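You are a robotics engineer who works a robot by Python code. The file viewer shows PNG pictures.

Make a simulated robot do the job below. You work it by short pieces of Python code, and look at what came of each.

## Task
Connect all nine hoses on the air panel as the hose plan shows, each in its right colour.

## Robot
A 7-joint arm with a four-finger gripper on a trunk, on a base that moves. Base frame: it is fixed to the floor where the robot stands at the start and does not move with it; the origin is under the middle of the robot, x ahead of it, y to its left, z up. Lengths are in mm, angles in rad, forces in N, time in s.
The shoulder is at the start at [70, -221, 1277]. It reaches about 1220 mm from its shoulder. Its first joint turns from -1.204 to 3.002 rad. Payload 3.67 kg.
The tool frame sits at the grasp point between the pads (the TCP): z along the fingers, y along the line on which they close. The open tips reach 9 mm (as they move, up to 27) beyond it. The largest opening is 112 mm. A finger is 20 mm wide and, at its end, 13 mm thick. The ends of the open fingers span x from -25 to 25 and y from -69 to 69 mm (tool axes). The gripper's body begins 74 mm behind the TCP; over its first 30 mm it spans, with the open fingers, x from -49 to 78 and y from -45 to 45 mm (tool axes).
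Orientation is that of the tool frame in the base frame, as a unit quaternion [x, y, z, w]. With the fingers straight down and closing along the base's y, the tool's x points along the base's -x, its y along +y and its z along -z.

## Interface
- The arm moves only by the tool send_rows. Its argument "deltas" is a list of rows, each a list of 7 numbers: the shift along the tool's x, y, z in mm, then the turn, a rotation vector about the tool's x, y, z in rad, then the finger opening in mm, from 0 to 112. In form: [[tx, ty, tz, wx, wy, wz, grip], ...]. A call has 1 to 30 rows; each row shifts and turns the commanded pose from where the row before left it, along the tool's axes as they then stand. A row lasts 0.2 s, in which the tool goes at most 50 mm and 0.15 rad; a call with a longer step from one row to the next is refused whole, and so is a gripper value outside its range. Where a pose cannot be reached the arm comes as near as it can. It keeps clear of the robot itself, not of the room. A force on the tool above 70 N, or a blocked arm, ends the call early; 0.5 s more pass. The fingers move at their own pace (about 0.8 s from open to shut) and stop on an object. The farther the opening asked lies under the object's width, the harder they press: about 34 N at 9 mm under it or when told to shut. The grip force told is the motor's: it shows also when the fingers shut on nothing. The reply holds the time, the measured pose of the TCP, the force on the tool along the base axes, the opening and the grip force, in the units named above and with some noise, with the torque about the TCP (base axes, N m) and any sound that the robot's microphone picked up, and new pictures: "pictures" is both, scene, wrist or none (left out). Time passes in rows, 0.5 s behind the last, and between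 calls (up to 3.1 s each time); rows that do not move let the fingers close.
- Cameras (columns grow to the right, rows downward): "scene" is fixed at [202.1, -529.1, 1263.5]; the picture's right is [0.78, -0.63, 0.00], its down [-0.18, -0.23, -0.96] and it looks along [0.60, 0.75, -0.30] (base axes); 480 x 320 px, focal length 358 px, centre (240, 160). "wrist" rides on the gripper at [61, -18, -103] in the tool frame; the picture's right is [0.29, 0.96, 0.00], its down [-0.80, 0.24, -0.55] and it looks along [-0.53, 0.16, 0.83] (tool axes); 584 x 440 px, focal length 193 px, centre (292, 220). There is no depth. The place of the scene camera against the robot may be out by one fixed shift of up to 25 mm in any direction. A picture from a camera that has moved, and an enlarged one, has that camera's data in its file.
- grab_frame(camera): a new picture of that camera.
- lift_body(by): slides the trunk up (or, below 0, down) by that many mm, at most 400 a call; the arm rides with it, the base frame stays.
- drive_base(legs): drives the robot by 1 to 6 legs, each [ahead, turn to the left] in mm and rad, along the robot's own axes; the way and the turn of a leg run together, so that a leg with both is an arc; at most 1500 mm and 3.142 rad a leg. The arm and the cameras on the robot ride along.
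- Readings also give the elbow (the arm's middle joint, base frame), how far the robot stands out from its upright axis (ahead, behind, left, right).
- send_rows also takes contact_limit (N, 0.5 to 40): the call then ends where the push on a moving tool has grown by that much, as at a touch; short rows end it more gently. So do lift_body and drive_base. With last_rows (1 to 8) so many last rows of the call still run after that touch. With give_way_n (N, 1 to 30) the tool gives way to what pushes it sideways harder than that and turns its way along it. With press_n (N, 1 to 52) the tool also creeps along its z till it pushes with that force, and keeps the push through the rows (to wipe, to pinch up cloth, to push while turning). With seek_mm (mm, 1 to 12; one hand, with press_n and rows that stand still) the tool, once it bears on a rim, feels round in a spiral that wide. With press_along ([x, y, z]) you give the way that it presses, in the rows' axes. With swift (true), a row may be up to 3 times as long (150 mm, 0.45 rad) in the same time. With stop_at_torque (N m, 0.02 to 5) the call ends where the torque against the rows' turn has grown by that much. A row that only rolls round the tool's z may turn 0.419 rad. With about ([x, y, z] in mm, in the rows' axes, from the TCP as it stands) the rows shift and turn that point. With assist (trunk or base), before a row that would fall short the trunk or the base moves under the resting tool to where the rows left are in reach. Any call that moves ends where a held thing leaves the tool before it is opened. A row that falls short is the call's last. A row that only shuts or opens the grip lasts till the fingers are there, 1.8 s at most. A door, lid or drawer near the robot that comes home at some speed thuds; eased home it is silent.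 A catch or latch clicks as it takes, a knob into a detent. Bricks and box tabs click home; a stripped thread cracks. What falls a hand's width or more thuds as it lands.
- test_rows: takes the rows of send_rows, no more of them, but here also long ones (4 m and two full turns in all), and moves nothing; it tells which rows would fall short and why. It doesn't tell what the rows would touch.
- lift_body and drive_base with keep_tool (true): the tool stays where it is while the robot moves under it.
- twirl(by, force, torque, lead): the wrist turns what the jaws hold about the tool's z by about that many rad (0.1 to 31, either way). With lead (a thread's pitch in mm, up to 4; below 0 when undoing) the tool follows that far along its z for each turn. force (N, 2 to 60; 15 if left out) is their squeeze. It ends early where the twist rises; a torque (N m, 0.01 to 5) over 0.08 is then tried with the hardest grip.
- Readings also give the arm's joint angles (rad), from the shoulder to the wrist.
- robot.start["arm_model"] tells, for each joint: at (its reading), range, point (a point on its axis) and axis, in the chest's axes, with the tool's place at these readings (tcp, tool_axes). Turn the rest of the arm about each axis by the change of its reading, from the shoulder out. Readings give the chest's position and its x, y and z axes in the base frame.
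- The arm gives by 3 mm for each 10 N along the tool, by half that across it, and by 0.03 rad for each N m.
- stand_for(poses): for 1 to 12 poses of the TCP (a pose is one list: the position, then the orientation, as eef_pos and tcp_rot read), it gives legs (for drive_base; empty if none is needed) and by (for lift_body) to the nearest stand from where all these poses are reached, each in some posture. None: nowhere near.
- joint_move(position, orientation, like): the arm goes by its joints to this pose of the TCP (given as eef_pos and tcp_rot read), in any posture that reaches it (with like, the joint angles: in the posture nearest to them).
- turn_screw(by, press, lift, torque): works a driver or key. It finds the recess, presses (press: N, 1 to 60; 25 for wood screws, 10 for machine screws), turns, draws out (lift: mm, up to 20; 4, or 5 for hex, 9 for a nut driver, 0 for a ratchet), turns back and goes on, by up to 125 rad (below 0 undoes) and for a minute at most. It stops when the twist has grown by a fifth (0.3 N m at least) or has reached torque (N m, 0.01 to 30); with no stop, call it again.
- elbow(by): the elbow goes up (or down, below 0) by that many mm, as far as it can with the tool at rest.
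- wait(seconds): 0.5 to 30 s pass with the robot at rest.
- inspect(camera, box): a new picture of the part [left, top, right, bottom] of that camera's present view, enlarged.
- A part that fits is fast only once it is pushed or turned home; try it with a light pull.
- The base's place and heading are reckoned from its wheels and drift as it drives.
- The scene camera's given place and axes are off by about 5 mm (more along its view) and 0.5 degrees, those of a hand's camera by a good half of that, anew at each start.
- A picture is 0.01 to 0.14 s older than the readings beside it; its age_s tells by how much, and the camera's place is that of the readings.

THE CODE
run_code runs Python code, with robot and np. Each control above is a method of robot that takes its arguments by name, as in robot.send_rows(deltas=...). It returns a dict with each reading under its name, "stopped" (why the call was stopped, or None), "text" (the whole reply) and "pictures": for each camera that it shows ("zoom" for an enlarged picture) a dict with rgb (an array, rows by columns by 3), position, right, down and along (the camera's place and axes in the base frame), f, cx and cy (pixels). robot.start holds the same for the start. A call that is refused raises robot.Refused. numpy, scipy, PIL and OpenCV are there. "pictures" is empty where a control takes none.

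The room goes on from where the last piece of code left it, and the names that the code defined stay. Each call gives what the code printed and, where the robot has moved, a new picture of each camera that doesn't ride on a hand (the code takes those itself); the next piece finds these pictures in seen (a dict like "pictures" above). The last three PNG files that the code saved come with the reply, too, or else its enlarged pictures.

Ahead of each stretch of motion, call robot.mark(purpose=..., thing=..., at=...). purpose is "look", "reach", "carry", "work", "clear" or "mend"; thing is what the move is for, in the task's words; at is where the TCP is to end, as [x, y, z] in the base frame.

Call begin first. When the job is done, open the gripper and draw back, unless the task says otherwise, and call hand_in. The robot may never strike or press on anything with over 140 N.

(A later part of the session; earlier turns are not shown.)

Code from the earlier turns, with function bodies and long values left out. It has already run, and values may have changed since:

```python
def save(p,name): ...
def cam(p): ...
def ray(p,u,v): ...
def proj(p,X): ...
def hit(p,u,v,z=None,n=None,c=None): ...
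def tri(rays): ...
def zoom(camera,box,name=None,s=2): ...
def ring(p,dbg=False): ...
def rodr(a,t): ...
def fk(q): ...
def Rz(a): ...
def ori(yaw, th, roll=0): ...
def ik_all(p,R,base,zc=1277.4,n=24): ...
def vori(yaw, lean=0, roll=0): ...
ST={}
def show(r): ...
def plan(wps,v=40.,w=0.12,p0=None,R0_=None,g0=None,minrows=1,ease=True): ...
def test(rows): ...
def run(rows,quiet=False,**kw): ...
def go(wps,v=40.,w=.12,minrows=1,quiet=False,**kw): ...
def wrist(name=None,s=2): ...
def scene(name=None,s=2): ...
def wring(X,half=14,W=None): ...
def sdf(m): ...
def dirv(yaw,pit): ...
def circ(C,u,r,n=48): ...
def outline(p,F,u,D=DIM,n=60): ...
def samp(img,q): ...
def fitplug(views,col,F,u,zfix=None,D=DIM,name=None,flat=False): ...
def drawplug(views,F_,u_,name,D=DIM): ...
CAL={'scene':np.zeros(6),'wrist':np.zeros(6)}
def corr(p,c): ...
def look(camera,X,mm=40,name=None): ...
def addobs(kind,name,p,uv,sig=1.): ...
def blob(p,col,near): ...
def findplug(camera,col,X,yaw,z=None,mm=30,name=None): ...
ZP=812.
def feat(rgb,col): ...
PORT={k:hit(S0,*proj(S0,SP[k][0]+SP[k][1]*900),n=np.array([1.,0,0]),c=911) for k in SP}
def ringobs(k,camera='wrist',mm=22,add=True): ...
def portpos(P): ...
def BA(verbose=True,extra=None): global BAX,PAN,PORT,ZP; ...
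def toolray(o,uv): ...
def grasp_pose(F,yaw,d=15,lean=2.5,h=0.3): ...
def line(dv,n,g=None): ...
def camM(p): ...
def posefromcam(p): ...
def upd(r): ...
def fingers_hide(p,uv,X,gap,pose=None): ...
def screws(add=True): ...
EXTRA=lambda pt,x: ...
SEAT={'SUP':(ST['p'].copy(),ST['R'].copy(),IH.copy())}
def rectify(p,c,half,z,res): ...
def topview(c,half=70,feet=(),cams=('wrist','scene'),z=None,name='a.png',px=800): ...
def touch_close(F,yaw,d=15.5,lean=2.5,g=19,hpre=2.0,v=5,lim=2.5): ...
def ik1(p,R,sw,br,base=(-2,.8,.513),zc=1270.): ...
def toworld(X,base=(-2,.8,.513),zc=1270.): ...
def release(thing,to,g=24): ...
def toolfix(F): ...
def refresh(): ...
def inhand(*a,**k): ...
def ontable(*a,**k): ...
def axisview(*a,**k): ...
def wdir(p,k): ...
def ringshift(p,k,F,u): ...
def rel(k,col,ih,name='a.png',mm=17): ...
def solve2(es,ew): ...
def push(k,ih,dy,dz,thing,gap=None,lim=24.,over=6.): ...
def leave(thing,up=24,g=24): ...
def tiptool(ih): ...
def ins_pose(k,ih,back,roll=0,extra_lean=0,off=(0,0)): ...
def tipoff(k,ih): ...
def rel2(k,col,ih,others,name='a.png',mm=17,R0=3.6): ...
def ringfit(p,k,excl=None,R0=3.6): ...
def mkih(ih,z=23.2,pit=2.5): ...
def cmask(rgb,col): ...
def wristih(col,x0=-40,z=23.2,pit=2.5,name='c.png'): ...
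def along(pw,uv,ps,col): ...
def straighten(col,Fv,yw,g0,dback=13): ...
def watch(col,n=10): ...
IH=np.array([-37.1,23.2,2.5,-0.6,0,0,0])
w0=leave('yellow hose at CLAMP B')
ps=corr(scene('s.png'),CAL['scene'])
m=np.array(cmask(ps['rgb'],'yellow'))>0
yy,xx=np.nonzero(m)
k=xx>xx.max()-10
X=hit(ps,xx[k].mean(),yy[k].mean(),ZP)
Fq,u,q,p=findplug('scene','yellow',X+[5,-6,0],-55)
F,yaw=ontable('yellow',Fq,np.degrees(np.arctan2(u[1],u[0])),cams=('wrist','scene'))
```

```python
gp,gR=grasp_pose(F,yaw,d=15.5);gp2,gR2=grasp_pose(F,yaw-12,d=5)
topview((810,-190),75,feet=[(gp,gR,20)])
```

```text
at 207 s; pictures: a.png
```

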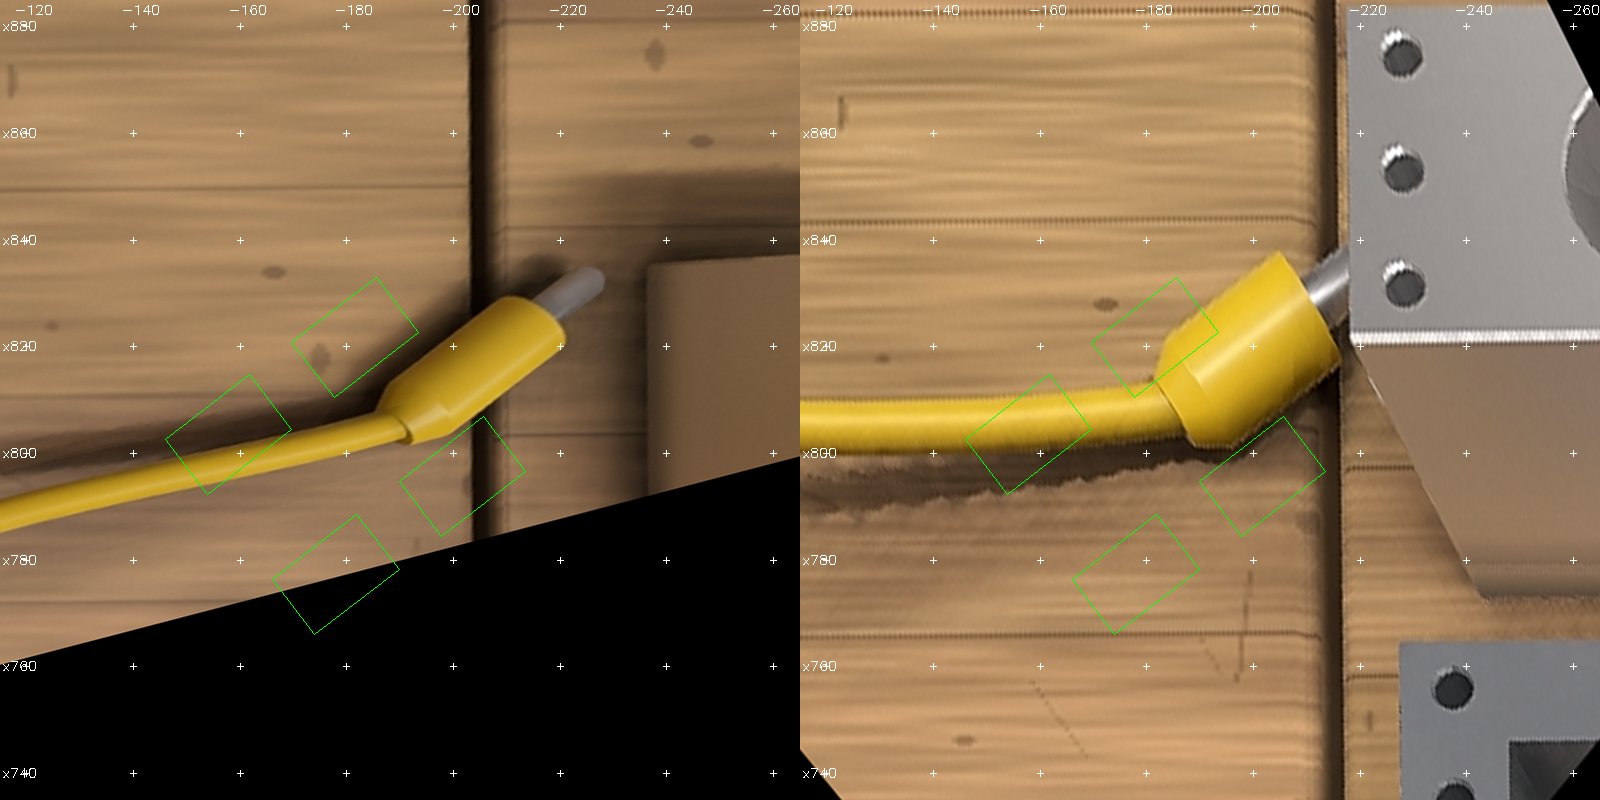

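```python
yw=-64.;u0=dirv(np.radians(yaw),0);uw=dirv(np.radians(yw),0);lf=np.array([-uw[1],uw[0],0])
Fv=F-32*u0+32*uw+3*lf
ga,Ra=grasp_pose(Fv,yw,d=5,lean=2.5,h=2.2);print(Fv,ga)
wp=[w0,((850,60,1135),vori(-10,2.5,-6),26),((812,-95,1060),vori(-42,2.5),28),(ga+[0,8,110],Ra,28),(ga+[0,0,36],Ra,28)]
test(plan(wp,v=38))
robot.mark(purpose='reach',thing='free plug of the yellow hose',at=ga.round().tolist())
r=go(wp,v=38)
F,yaw=ontable('yellow',F,yaw,cams=('wrist',))
u0=dirv(np.radians(yaw),0);Fv=F-32*u0+32*uw+3*lf;ga,Ra=grasp_pose(Fv,yw,d=5,lean=2.5,h=2.2)
topview((810,-200),60,feet=[(ga,Ra,28)]);scene('s.png')
```

```text
[ 821.4  -213.92  807.  ] [ 807.77 -185.97  829.67]
every row is in reach
{'stopped': None, 'clock': 210.8, 'eef_pos': [807.5, -186.9, 865.5], 'force': [-0.8, -0.6, -0.1], 'ft_torque': [0.0, -0.03, 0.0], 'finger_gap': 27.0, 'grasp_force': 0.0, 'joint angles': [2.269, 1.072, 0.209, 1.845, -1.445, -0.838, 2.136], 'elbow': [579.6, -449.2, 1417.6]}
["joints allow a turn about the tool's z of: [0.873, -5.061]"]
pos err [1.13 0.11 0.86] rot err [-0.38  0.19 -0.03]
plug [ 823.34 -212.18  807.  ] yaw -52.0 pitch 0.0 q 0.97 [71] tool [-27.09   1.82  60.9 ]
at 211 s; pictures: scene, b.png, a.png, s.png
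```

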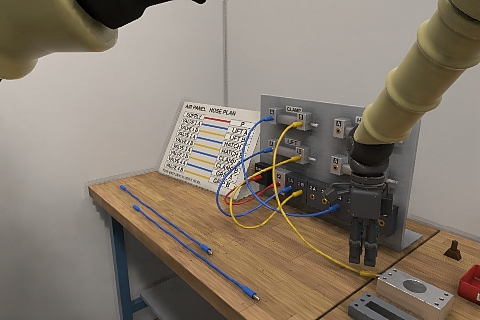

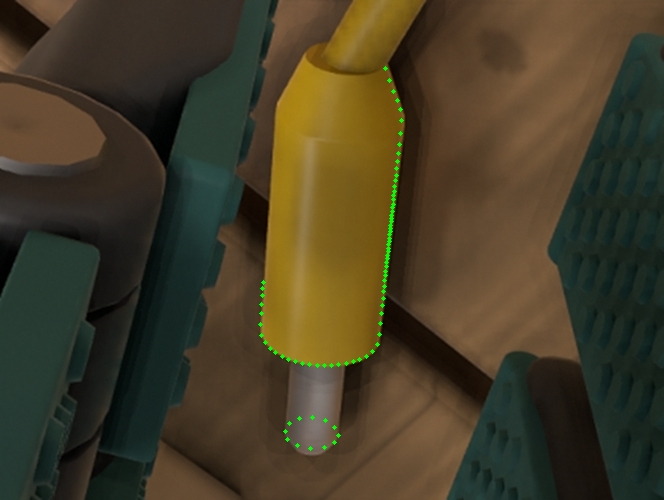

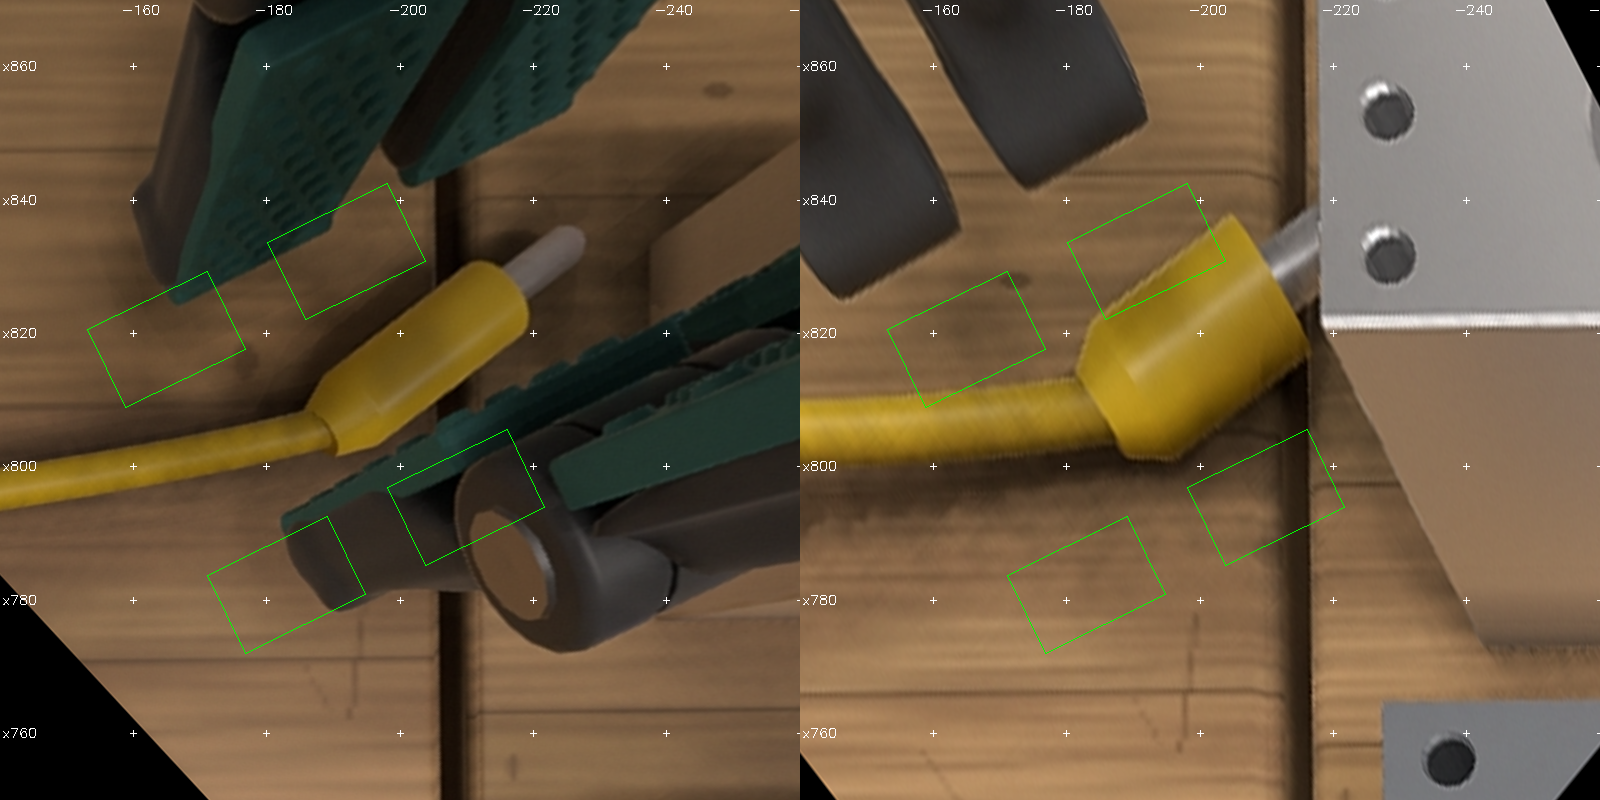

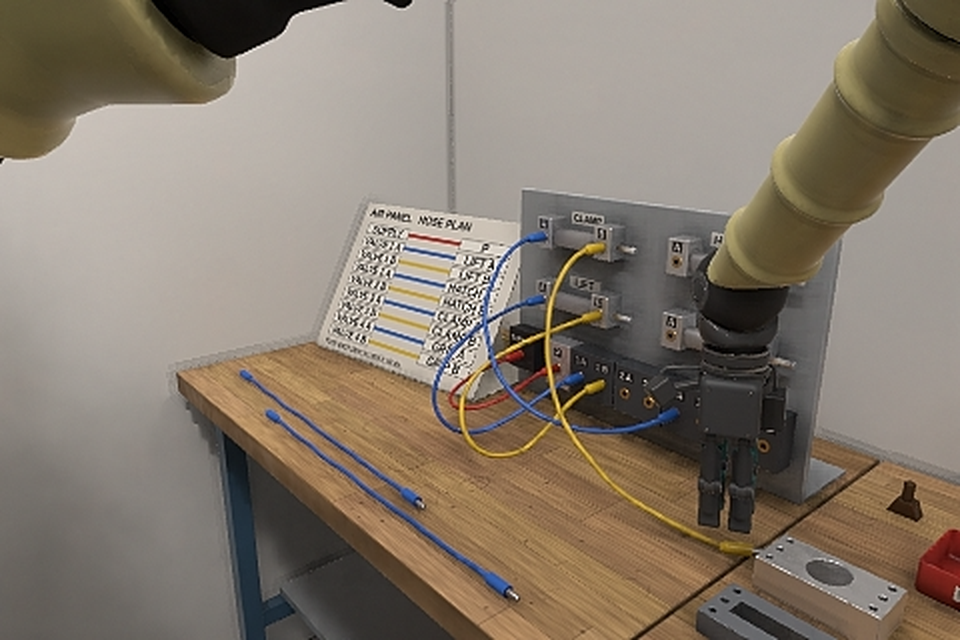

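```python
F,yaw=straighten('yellow',Fv,yw,28,dback=14)
```

```text
{'stopped': None, 'clock': 214.3, 'eef_pos': [801.8, -177.7, 828.4], 'force': [-0.4, 1.1, -0.3], 'ft_torque': [0.0, -0.02, 0.01], 'finger_gap': 19.2, 'grasp_force': 0.0, 'joint angles': [2.182, 1.044, 0.227, 1.833, -1.47, -0.764, 2.178], 'elbow': [596.3, -429.9, 1404.9]}
["joints allow a turn about the tool's z of: [2.967, -5.061]"]
[-1.15  0.77  0.63]
plug [ 815.03 -215.5   807.  ] yaw -71.7 pitch 0.0 q 0.56 [53, 54] tool [-38.94  -4.54  24.95]
at 214 s; pictures: scene, b.png
```

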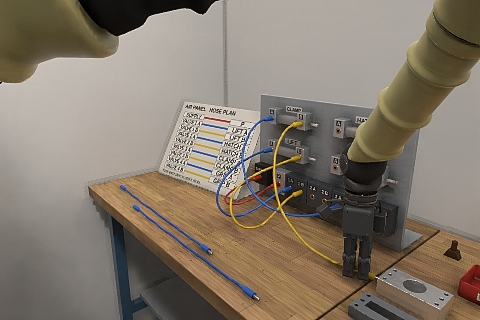

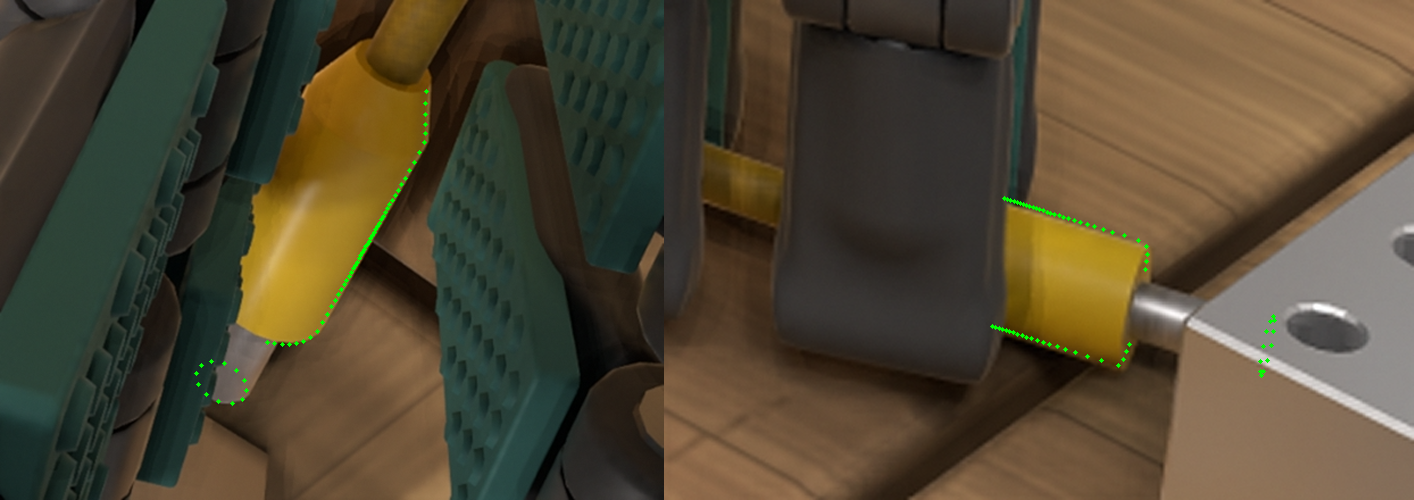

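```python
r=touch_close(toolfix(F),-70.5,d=16.,g=19,hpre=1.5)
IH=wristih('yellow');look('scene',F,26,'a.png')
```

```text
{'stopped': None, 'clock': 216.4, 'eef_pos': [801.9, -178.7, 828.4], 'force': [-1.2, 0.4, 1.2], 'ft_torque': [-0.01, 0.0, 0.0], 'finger_gap': 12.7, 'grasp_force': 30.7, 'joint angles': [2.183, 1.03, 0.215, 1.833, -1.468, -0.754, 2.227], 'elbow': [597.0, -426.6, 1405.9]}
["joints allow a turn about the tool's z of: [2.793, -5.236]", 'a touch in row 2; it went on from row 6']
vs plan [-0.66 -2.48  0.97]
in hand [-38.69  -1.29]
at 216 s; pictures: scene, c.png, a.png
```

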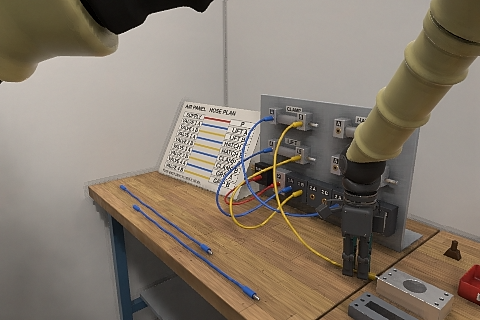

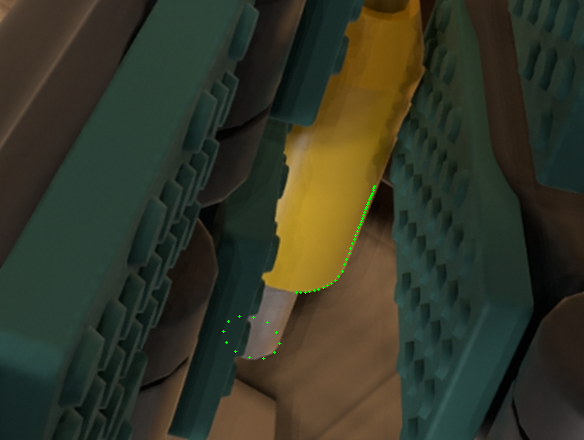

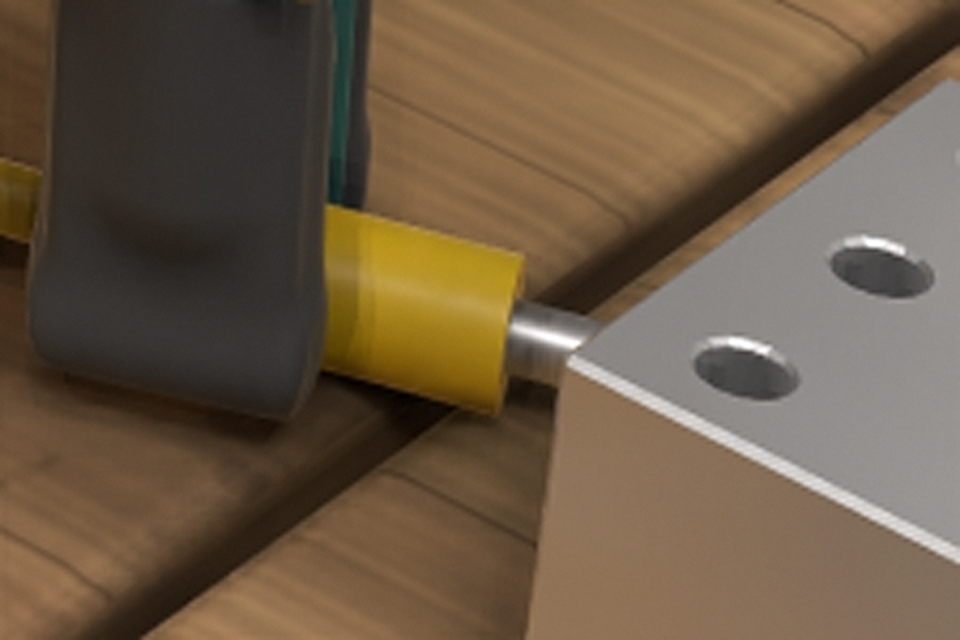

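```python
IH=np.array([-39.3,24.0,2.5,-0.95,0,0,0]);pp,RR=ins_pose('3B',IH,26,roll=0,extra_lean=2.0);p0=ST['p'].copy();print(pp)
wp=[(p0+[-3,8,28],None,None),((796,-132,885),vori(-38,3),None),(pp+[-38,-8,0],vori(-7,4.3),None),(pp,RR,None)]
test(plan(wp,v=26))
robot.mark(purpose='carry',thing='yellow hose plug to valve 3B',at=pp.round().tolist())
r=go(wp,v=26);scene('s.png')
e=rel2('3B','yellow',IH,['4A','4B','2B'],R0=5)
```

```text
[854.65 -77.48 895.55]
every row is in reach
{'stopped': None, 'clock': 219.4, 'eef_pos': [854.6, -80.4, 895.6], 'force': [0.1, 0.1, -1.0], 'ft_torque': [0.0, 0.0, -0.04], 'finger_gap': 12.7, 'grasp_force': 30.7, 'joint angles': [2.149, 0.941, 0.403, 1.768, -1.4, -0.827, 1.082], 'elbow': [618.1, -383.0, 1419.8]}
["joints allow a turn about the tool's z of: [3.84, -4.014]"]
pos err [ 0.46 -1.32  0.96] rot err [-0.09 -0.11  0.37]
 ring 3B [0.6  0.05] 5.8 
 ring 4A [-0.1  0.1] 1.2 not used
 ring 4B [ 0.5 -0.2] 13.8 
 ring 2B [-5.05  4.35] 0.0 not used
 panel shift [-0.45  0.51  0.06] sd [0.46 0.18 0.39] res 0.7
  scene px/mm 12.7 predicted off -0.21
  wrist px/mm 18.5 predicted off -1.31
stem off [-10.06  -1.62   1.01] model [-10.76  -1.9    0.61]
at 219 s; pictures: scene, s.png, a.png
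```

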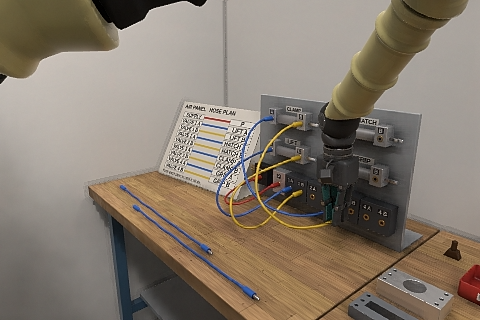

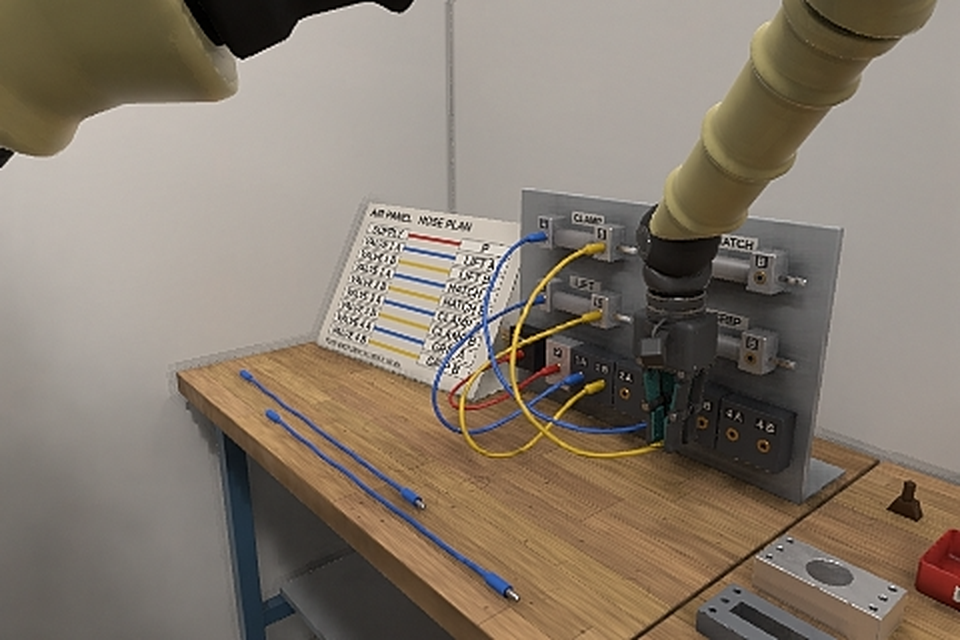

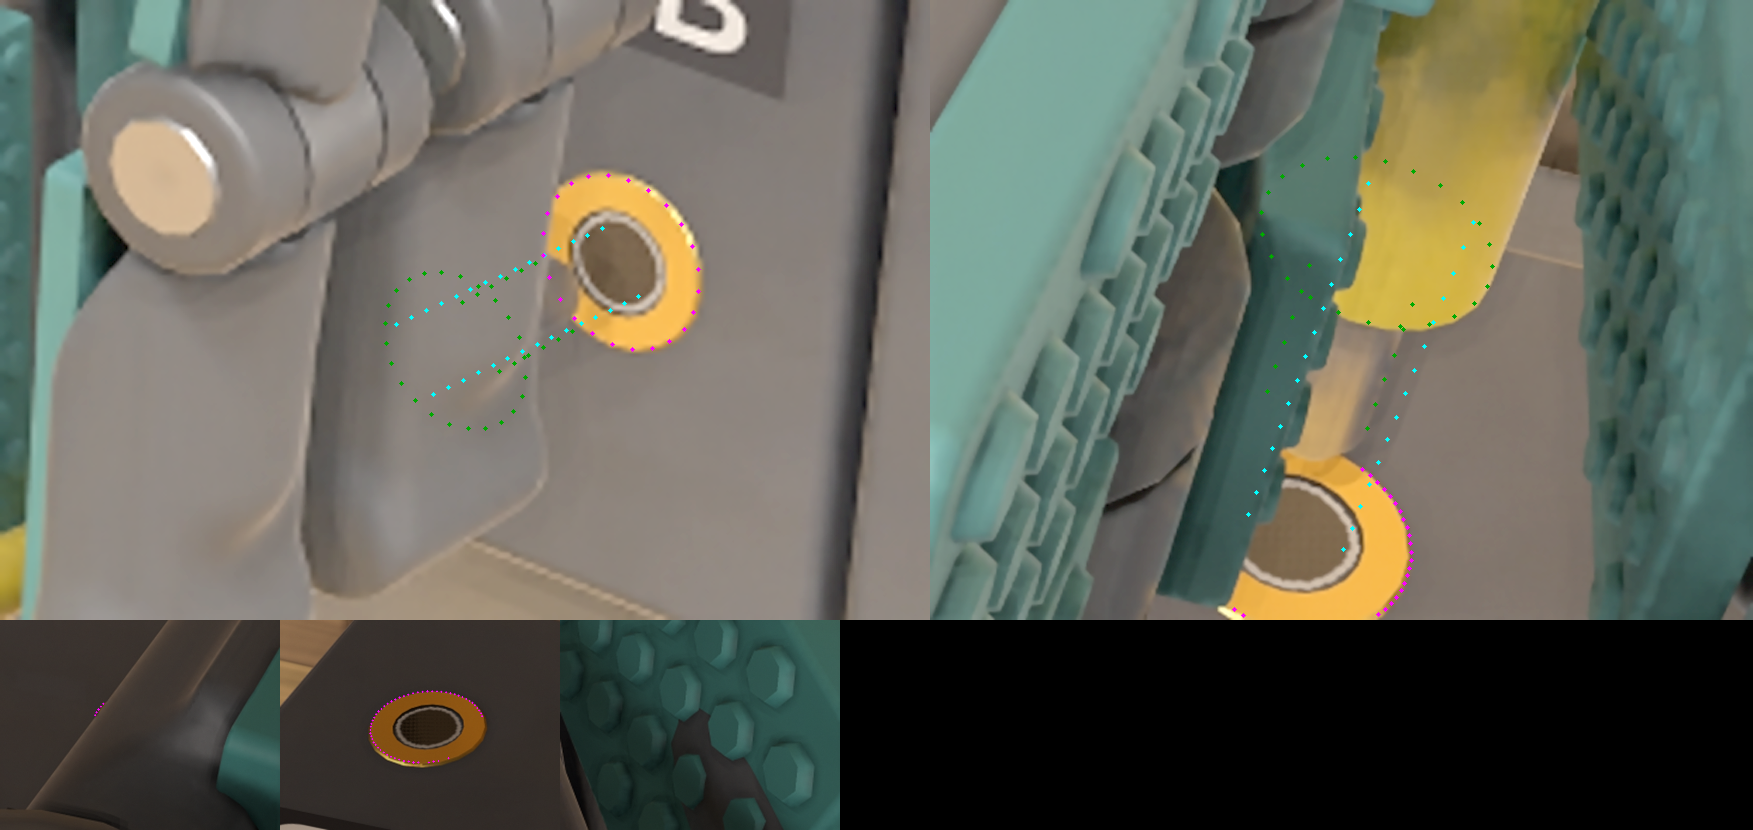

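```python
r=push('3B',IH,1.55,-0.9,'yellow hose plug into valve 3B',gap=10.2,over=5.5)
look('scene',PORT['3B']-[10,0,-40],80,'a.png')
```

```text
entered [ 2.76  1.16 -1.79] moved [13.51  3.06 -2.4 ] [-2.4, -2.9, 1.9] stopped in row 6: the force on the tool changed by as much as was asked; the commanded pose now lies on the row's line, as far along as the tool got
at 221 s; pictures: scene, a.png
```

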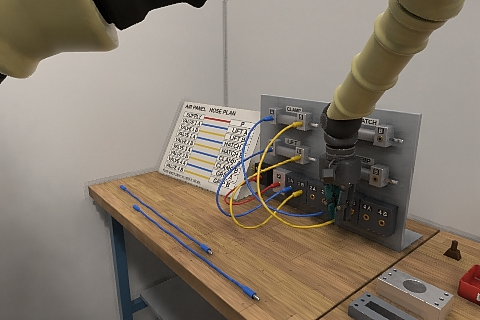

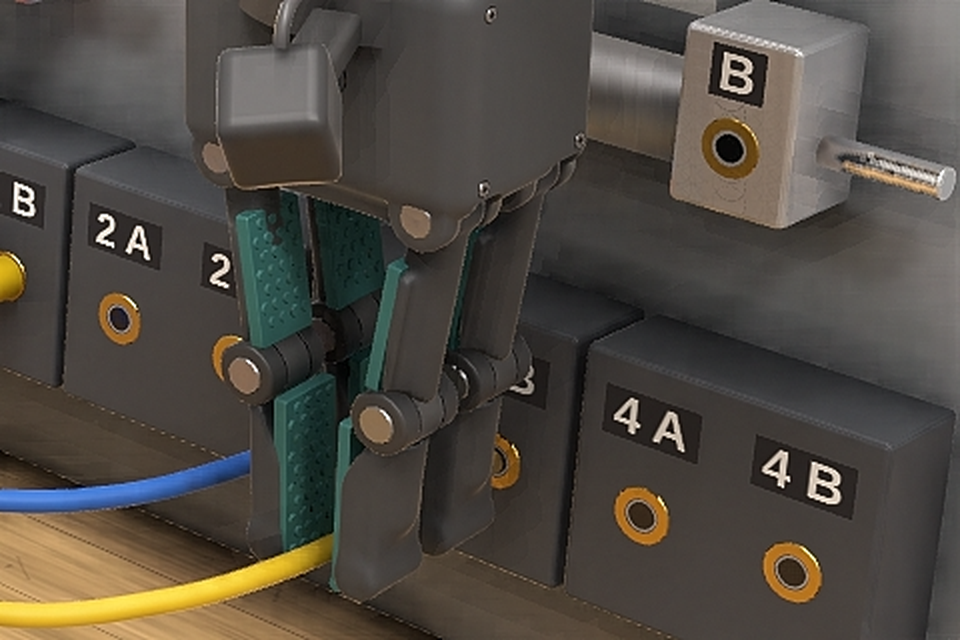

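```python
e=rel2('3B','yellow',IH,['4B'],R0=3);print(ST['r']['force'],ST['r']['ft_torque'],ST['r']['finger_gap'])
```

```text
ring 3B [1.35 0.75] 7.2 
 ring 4B [2.2 0.4] 14.8 
 panel shift [ 0.96  1.64 -0.68] sd [0.32 0.12 0.29] res 1.7
  scene px/mm 12.5 predicted off -0.89
  wrist px/mm 18.5 predicted off 0.06
stem off [ 2.91  0.31 -1.39] model [ 2.76  1.16 -1.79]
[-2.4, -2.9, 1.9] [-0.05, -0.06, -0.12] 12.7
at 221 s; pictures: a.png
```

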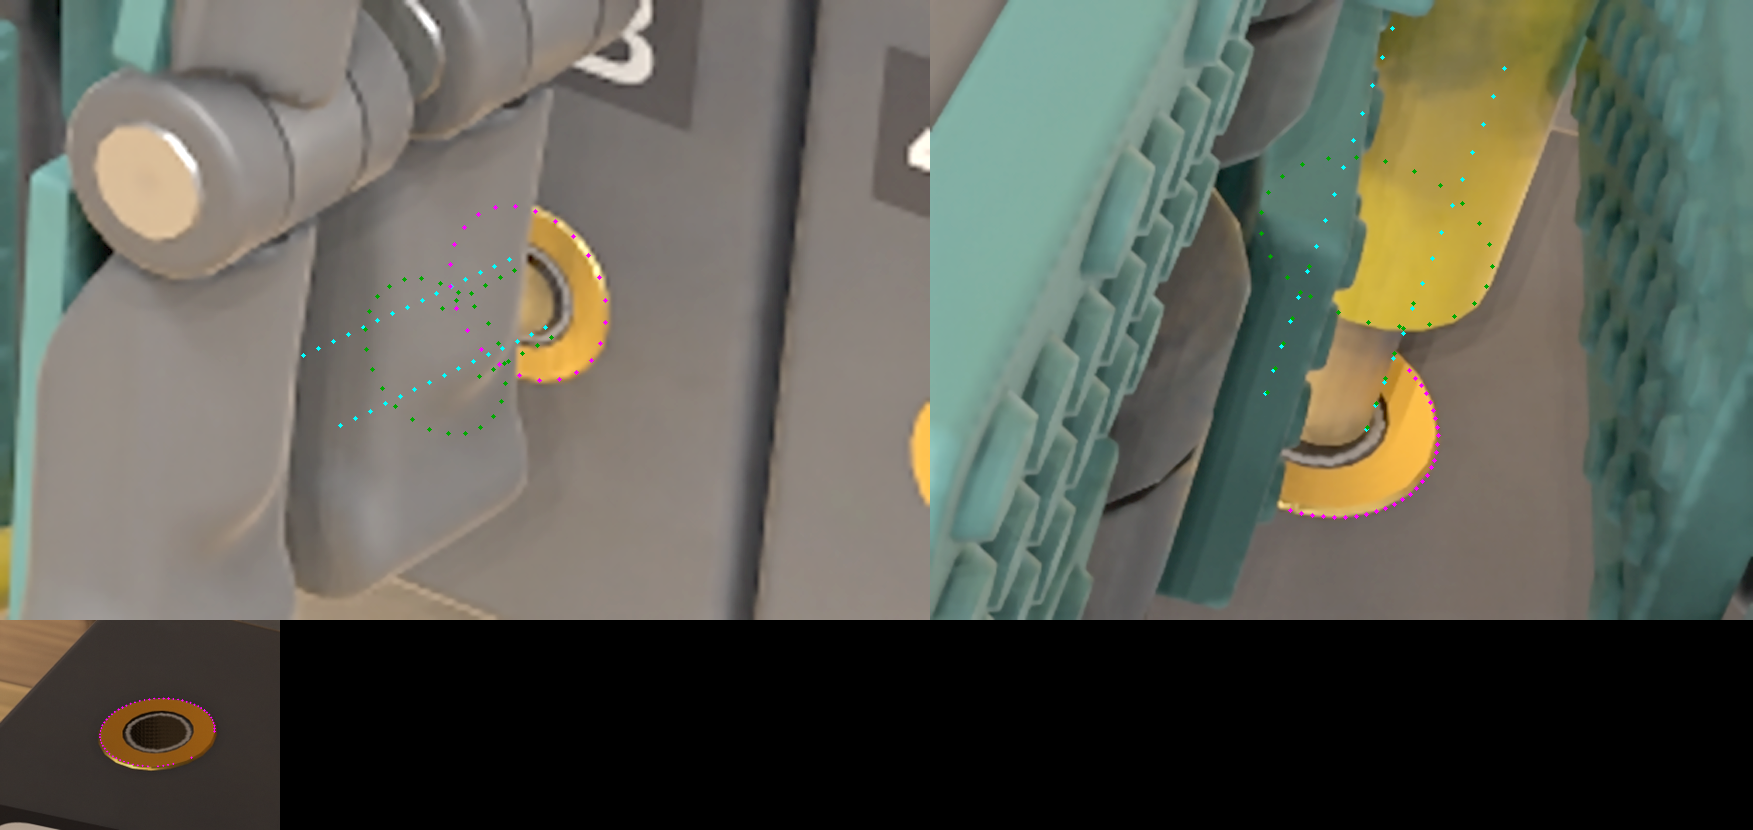

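```python
def push2(k,ih,L,dy,dz,lim=24.):
    n=dirv(PAN[3]/1000,0)
    r=run(line(n*2+[0,dy,dz],1)+line(n*(L-2),int(np.ceil((L-2)/2.8))),contact_limit=lim)
    print('tip-port',tipoff(k,ih));SEAT[k]=(tipoff(k,ih),r['force'],ih.copy());return r
r=push2('3B',IH,17.3,-0.6,0.9)
look('wrist',PORT['3B']-[5,0,0],25,'a.png')
```

```text
{'stopped': None, 'clock': 223.2, 'eef_pos': [880.0, -77.4, 896.1], 'force': [-12.0, -2.8, 2.0], 'ft_torque': [-0.05, 0.18, -0.13], 'finger_gap': 12.7, 'grasp_force': 30.6, 'joint angles': [2.11, 0.915, 0.426, 1.688, -1.332, -0.834, 1.014], 'elbow': [627.8, -369.4, 1417.1]}
["joints allow a turn about the tool's z of: [3.665, -4.014]", 'heard: snap']
tip-port [15.42  0.25 -0.6 ]
at 223 s; pictures: scene, a.png
```

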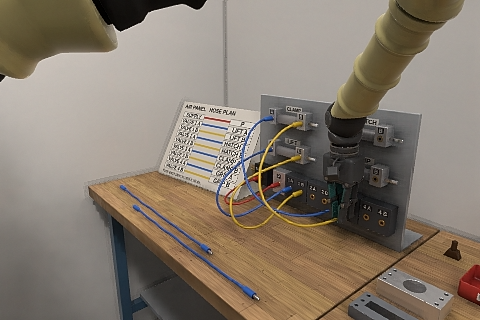

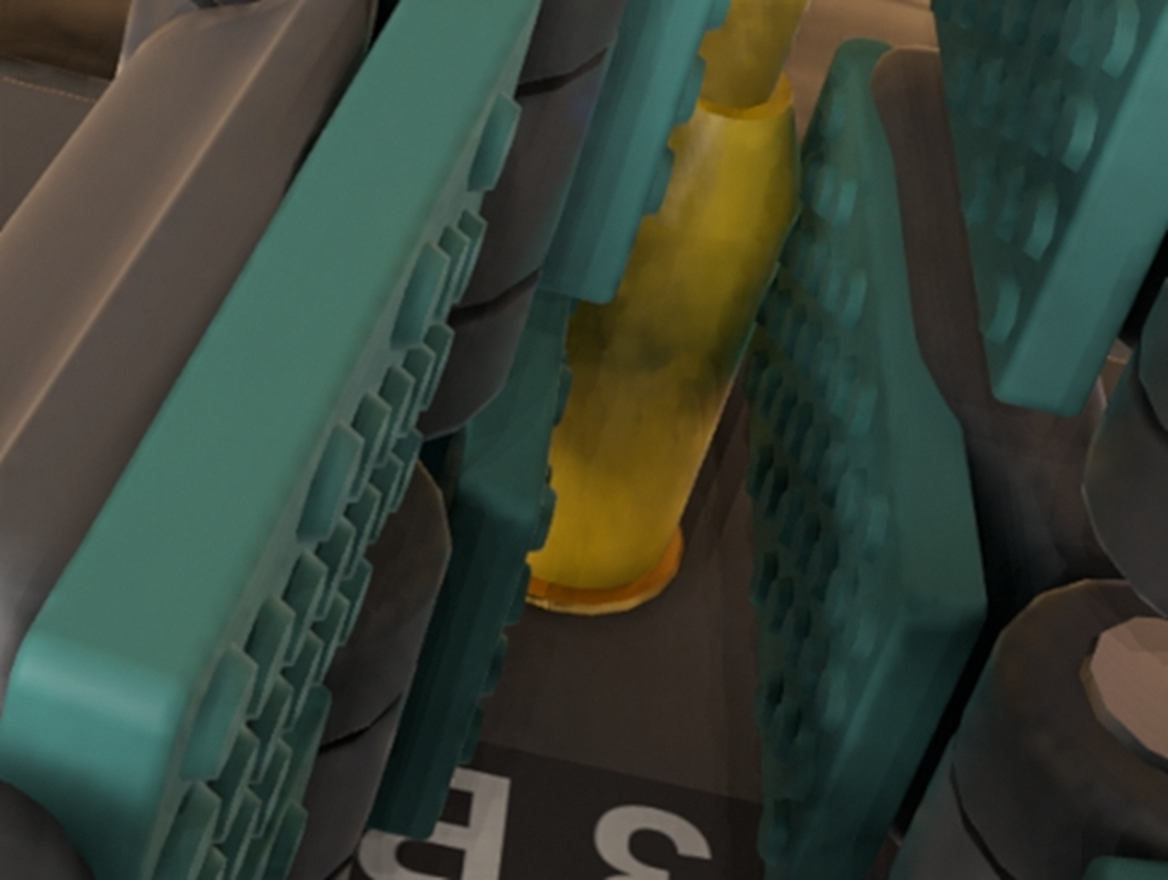

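```python
w0=leave('yellow hose at valve 3B')
F,u,q,p=findplug('scene','blue',(606,89),-90,name='a.png');yaw=np.degrees(np.arctan2(u[1],u[0]));print(F,yaw,q)
gp,gR=grasp_pose(F,yaw,d=15.5,h=26)
wp=[w0,((845,-90,935),vori(-3,4),26),((760,-135,960),vori(-25,2.5),26),((650,-80,950),vori(-65,2.5),26),(gp+[2,-35,55],gR,26),(gp,gR,26)]
test(plan(wp,v=38));scene('s.png');wrist('w.png')
```

```text
[604.83  88.29 807.  ] -91.57441853287546 0.5833333333333334
every row is in reach
at 224 s; pictures: scene, a.png, s.png, w.png
```

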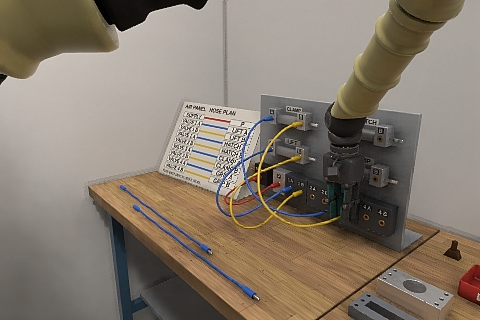

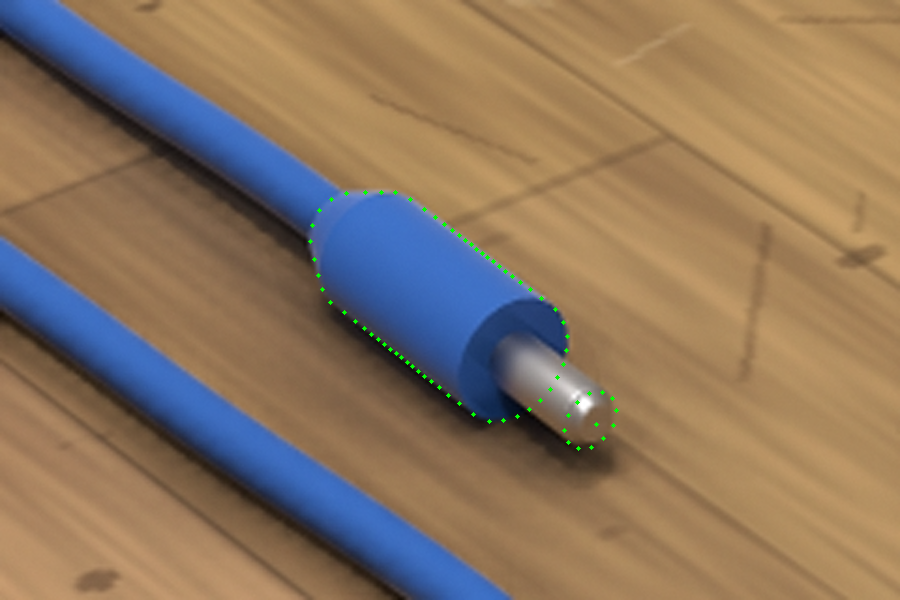

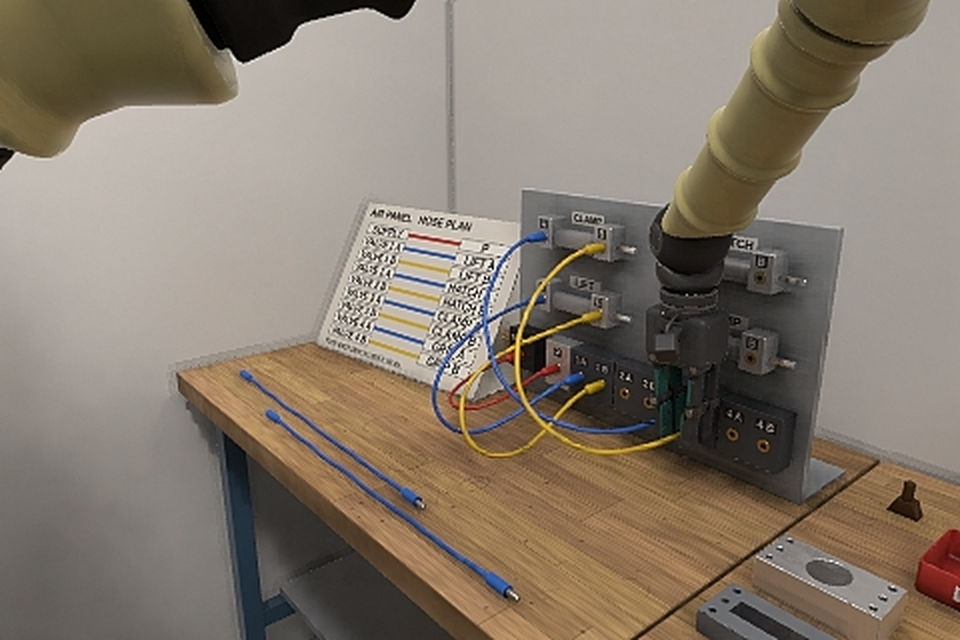

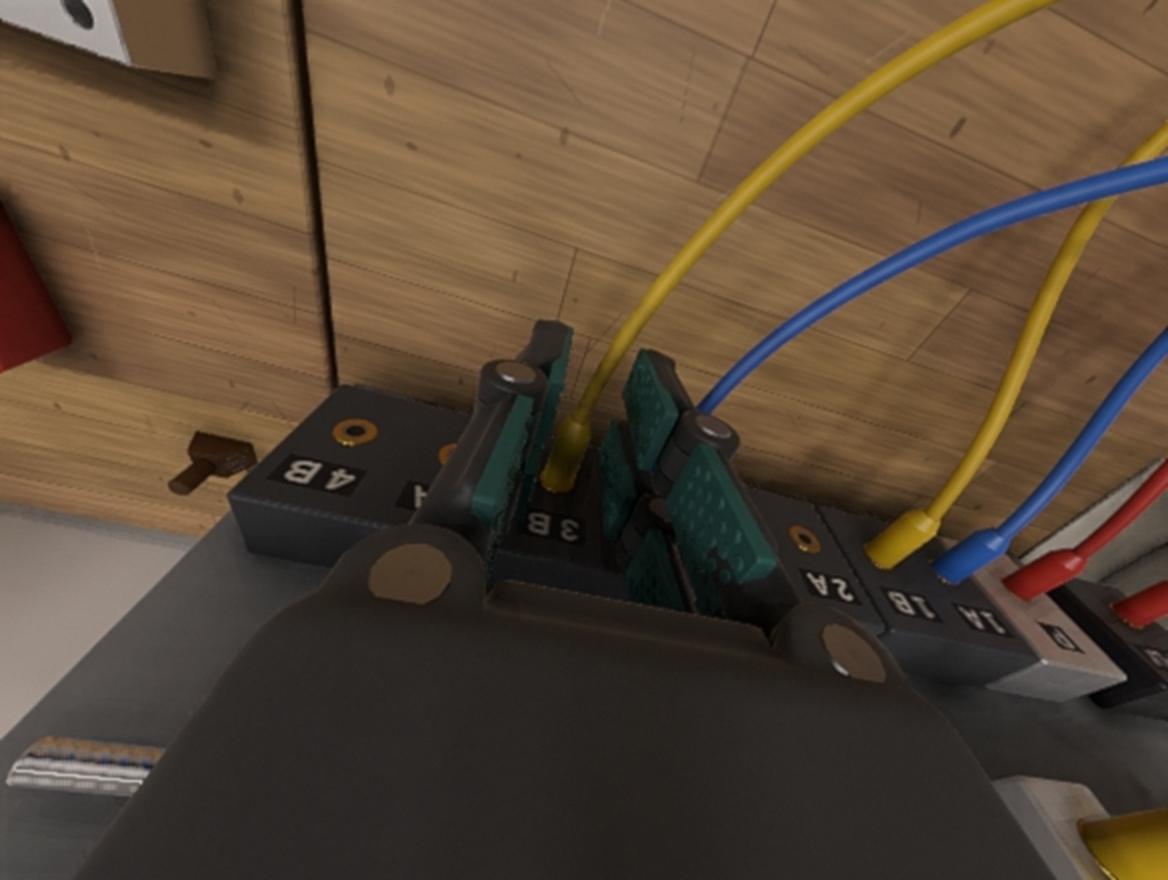

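```python
robot.mark(purpose='reach',thing='blue hose for 4A - GRIP A',at=(gp-[0,0,26]).round().tolist())
r=go(wp,v=38)
F,yaw=ontable('blue',F,yaw,cams=('wrist',))
g2,R2=grasp_pose(F,yaw,d=16)
topview((605,120),60,feet=[(g2,R2,20)]);scene('s.png')
```

```text
{'stopped': None, 'clock': 230.0, 'eef_pos': [603.2, 130.2, 853.6], 'force': [-0.2, -0.9, -0.5], 'ft_torque': [0.0, 0.0, -0.02], 'finger_gap': 25.8, 'grasp_force': 0.0, 'joint angles': [2.189, -0.023, 0.091, 2.093, -0.658, -0.155, 2.831], 'elbow': [552.5, 69.2, 1546.9]}
["joints allow a turn about the tool's z of: [1.745, -6.283]"]
pos err [-2.67 -0.64 -1.21] rot err [0.06 0.04 0.  ]
plug [603.66  90.2  807.  ] yaw -91.3 pitch 0.0 q 0.57 [111] tool [-37.05   1.45  46.88]
at 230 s; pictures: scene, b.png, a.png, s.png
```

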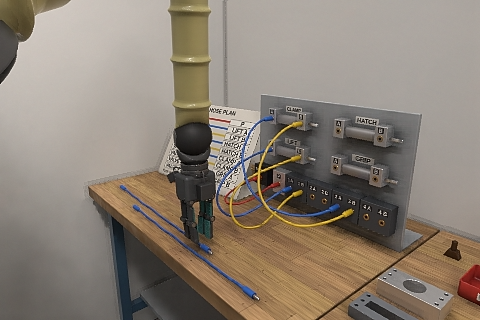

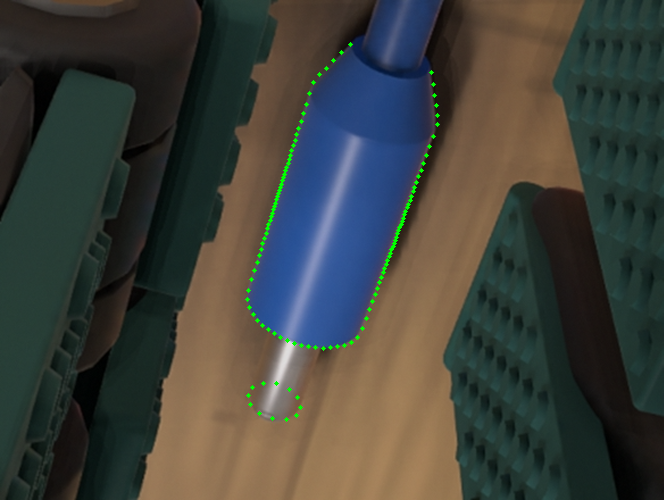

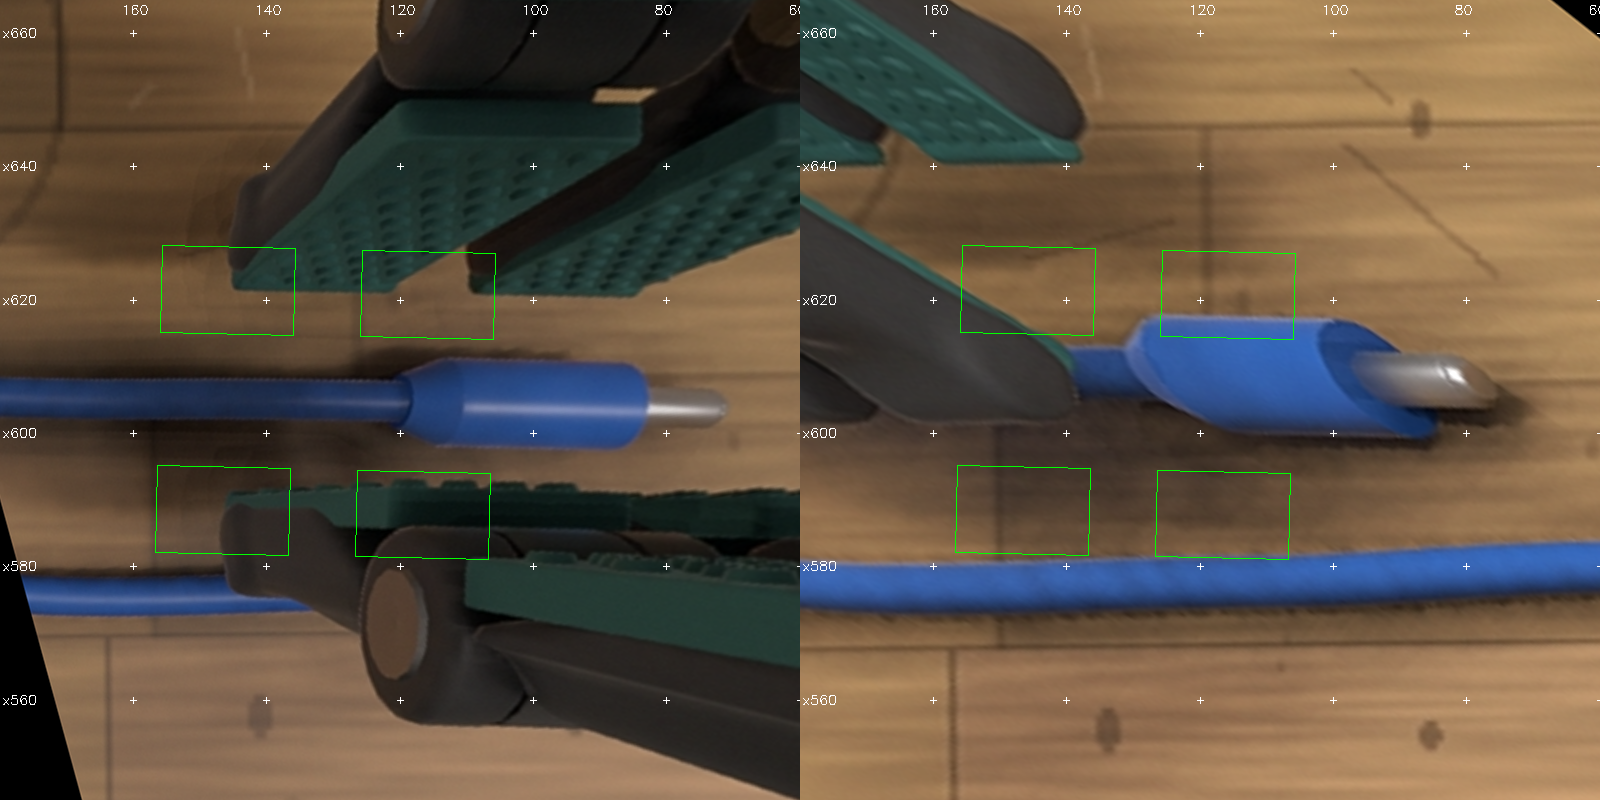

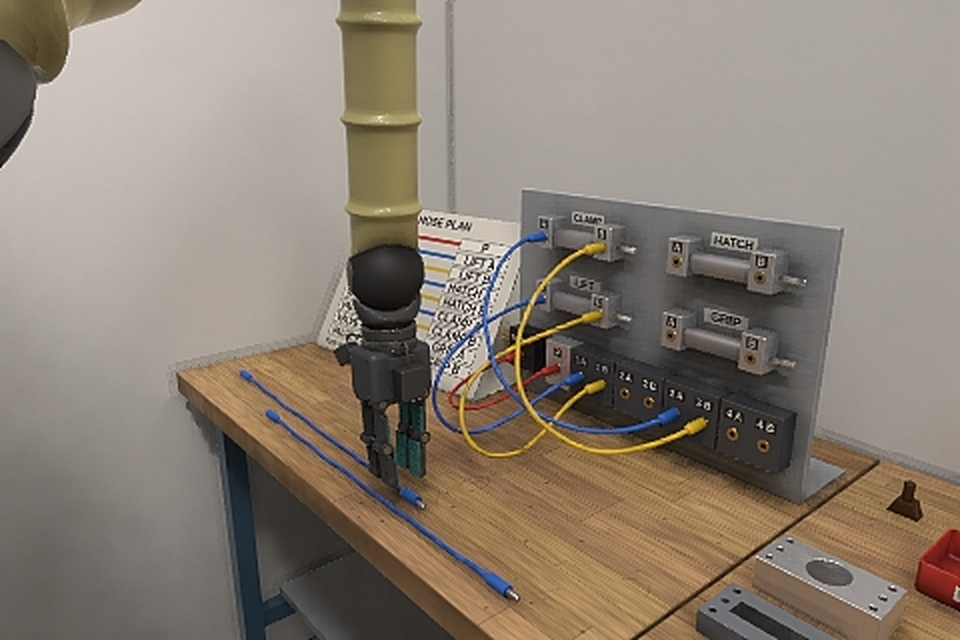

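```python
r=touch_close(toolfix(F)+[0.5,0,0],yaw,d=16.,g=18.5)
IH=wristih('blue');look('scene',F+[0,25,0],35,'a.png')
```

```text
{'stopped': None, 'clock': 233.8, 'eef_pos': [607.7, 132.4, 828.7], 'force': [0.2, 0.1, -1.0], 'ft_torque': [0.01, -0.05, 0.02], 'finger_gap': 13.1, 'grasp_force': 29.9, 'joint angles': [2.142, -0.073, 0.052, 2.059, -0.332, -0.112, 2.525], 'elbow': [547.1, 95.8, 1524.0]}
["joints allow a turn about the tool's z of: [1.92, -6.283]", 'a touch in row 11; it went on from row 12']
vs plan [ 1.34 -0.23  0.09]
in hand [-41.93  -1.04]
at 234 s; pictures: scene, c.png, a.png
```

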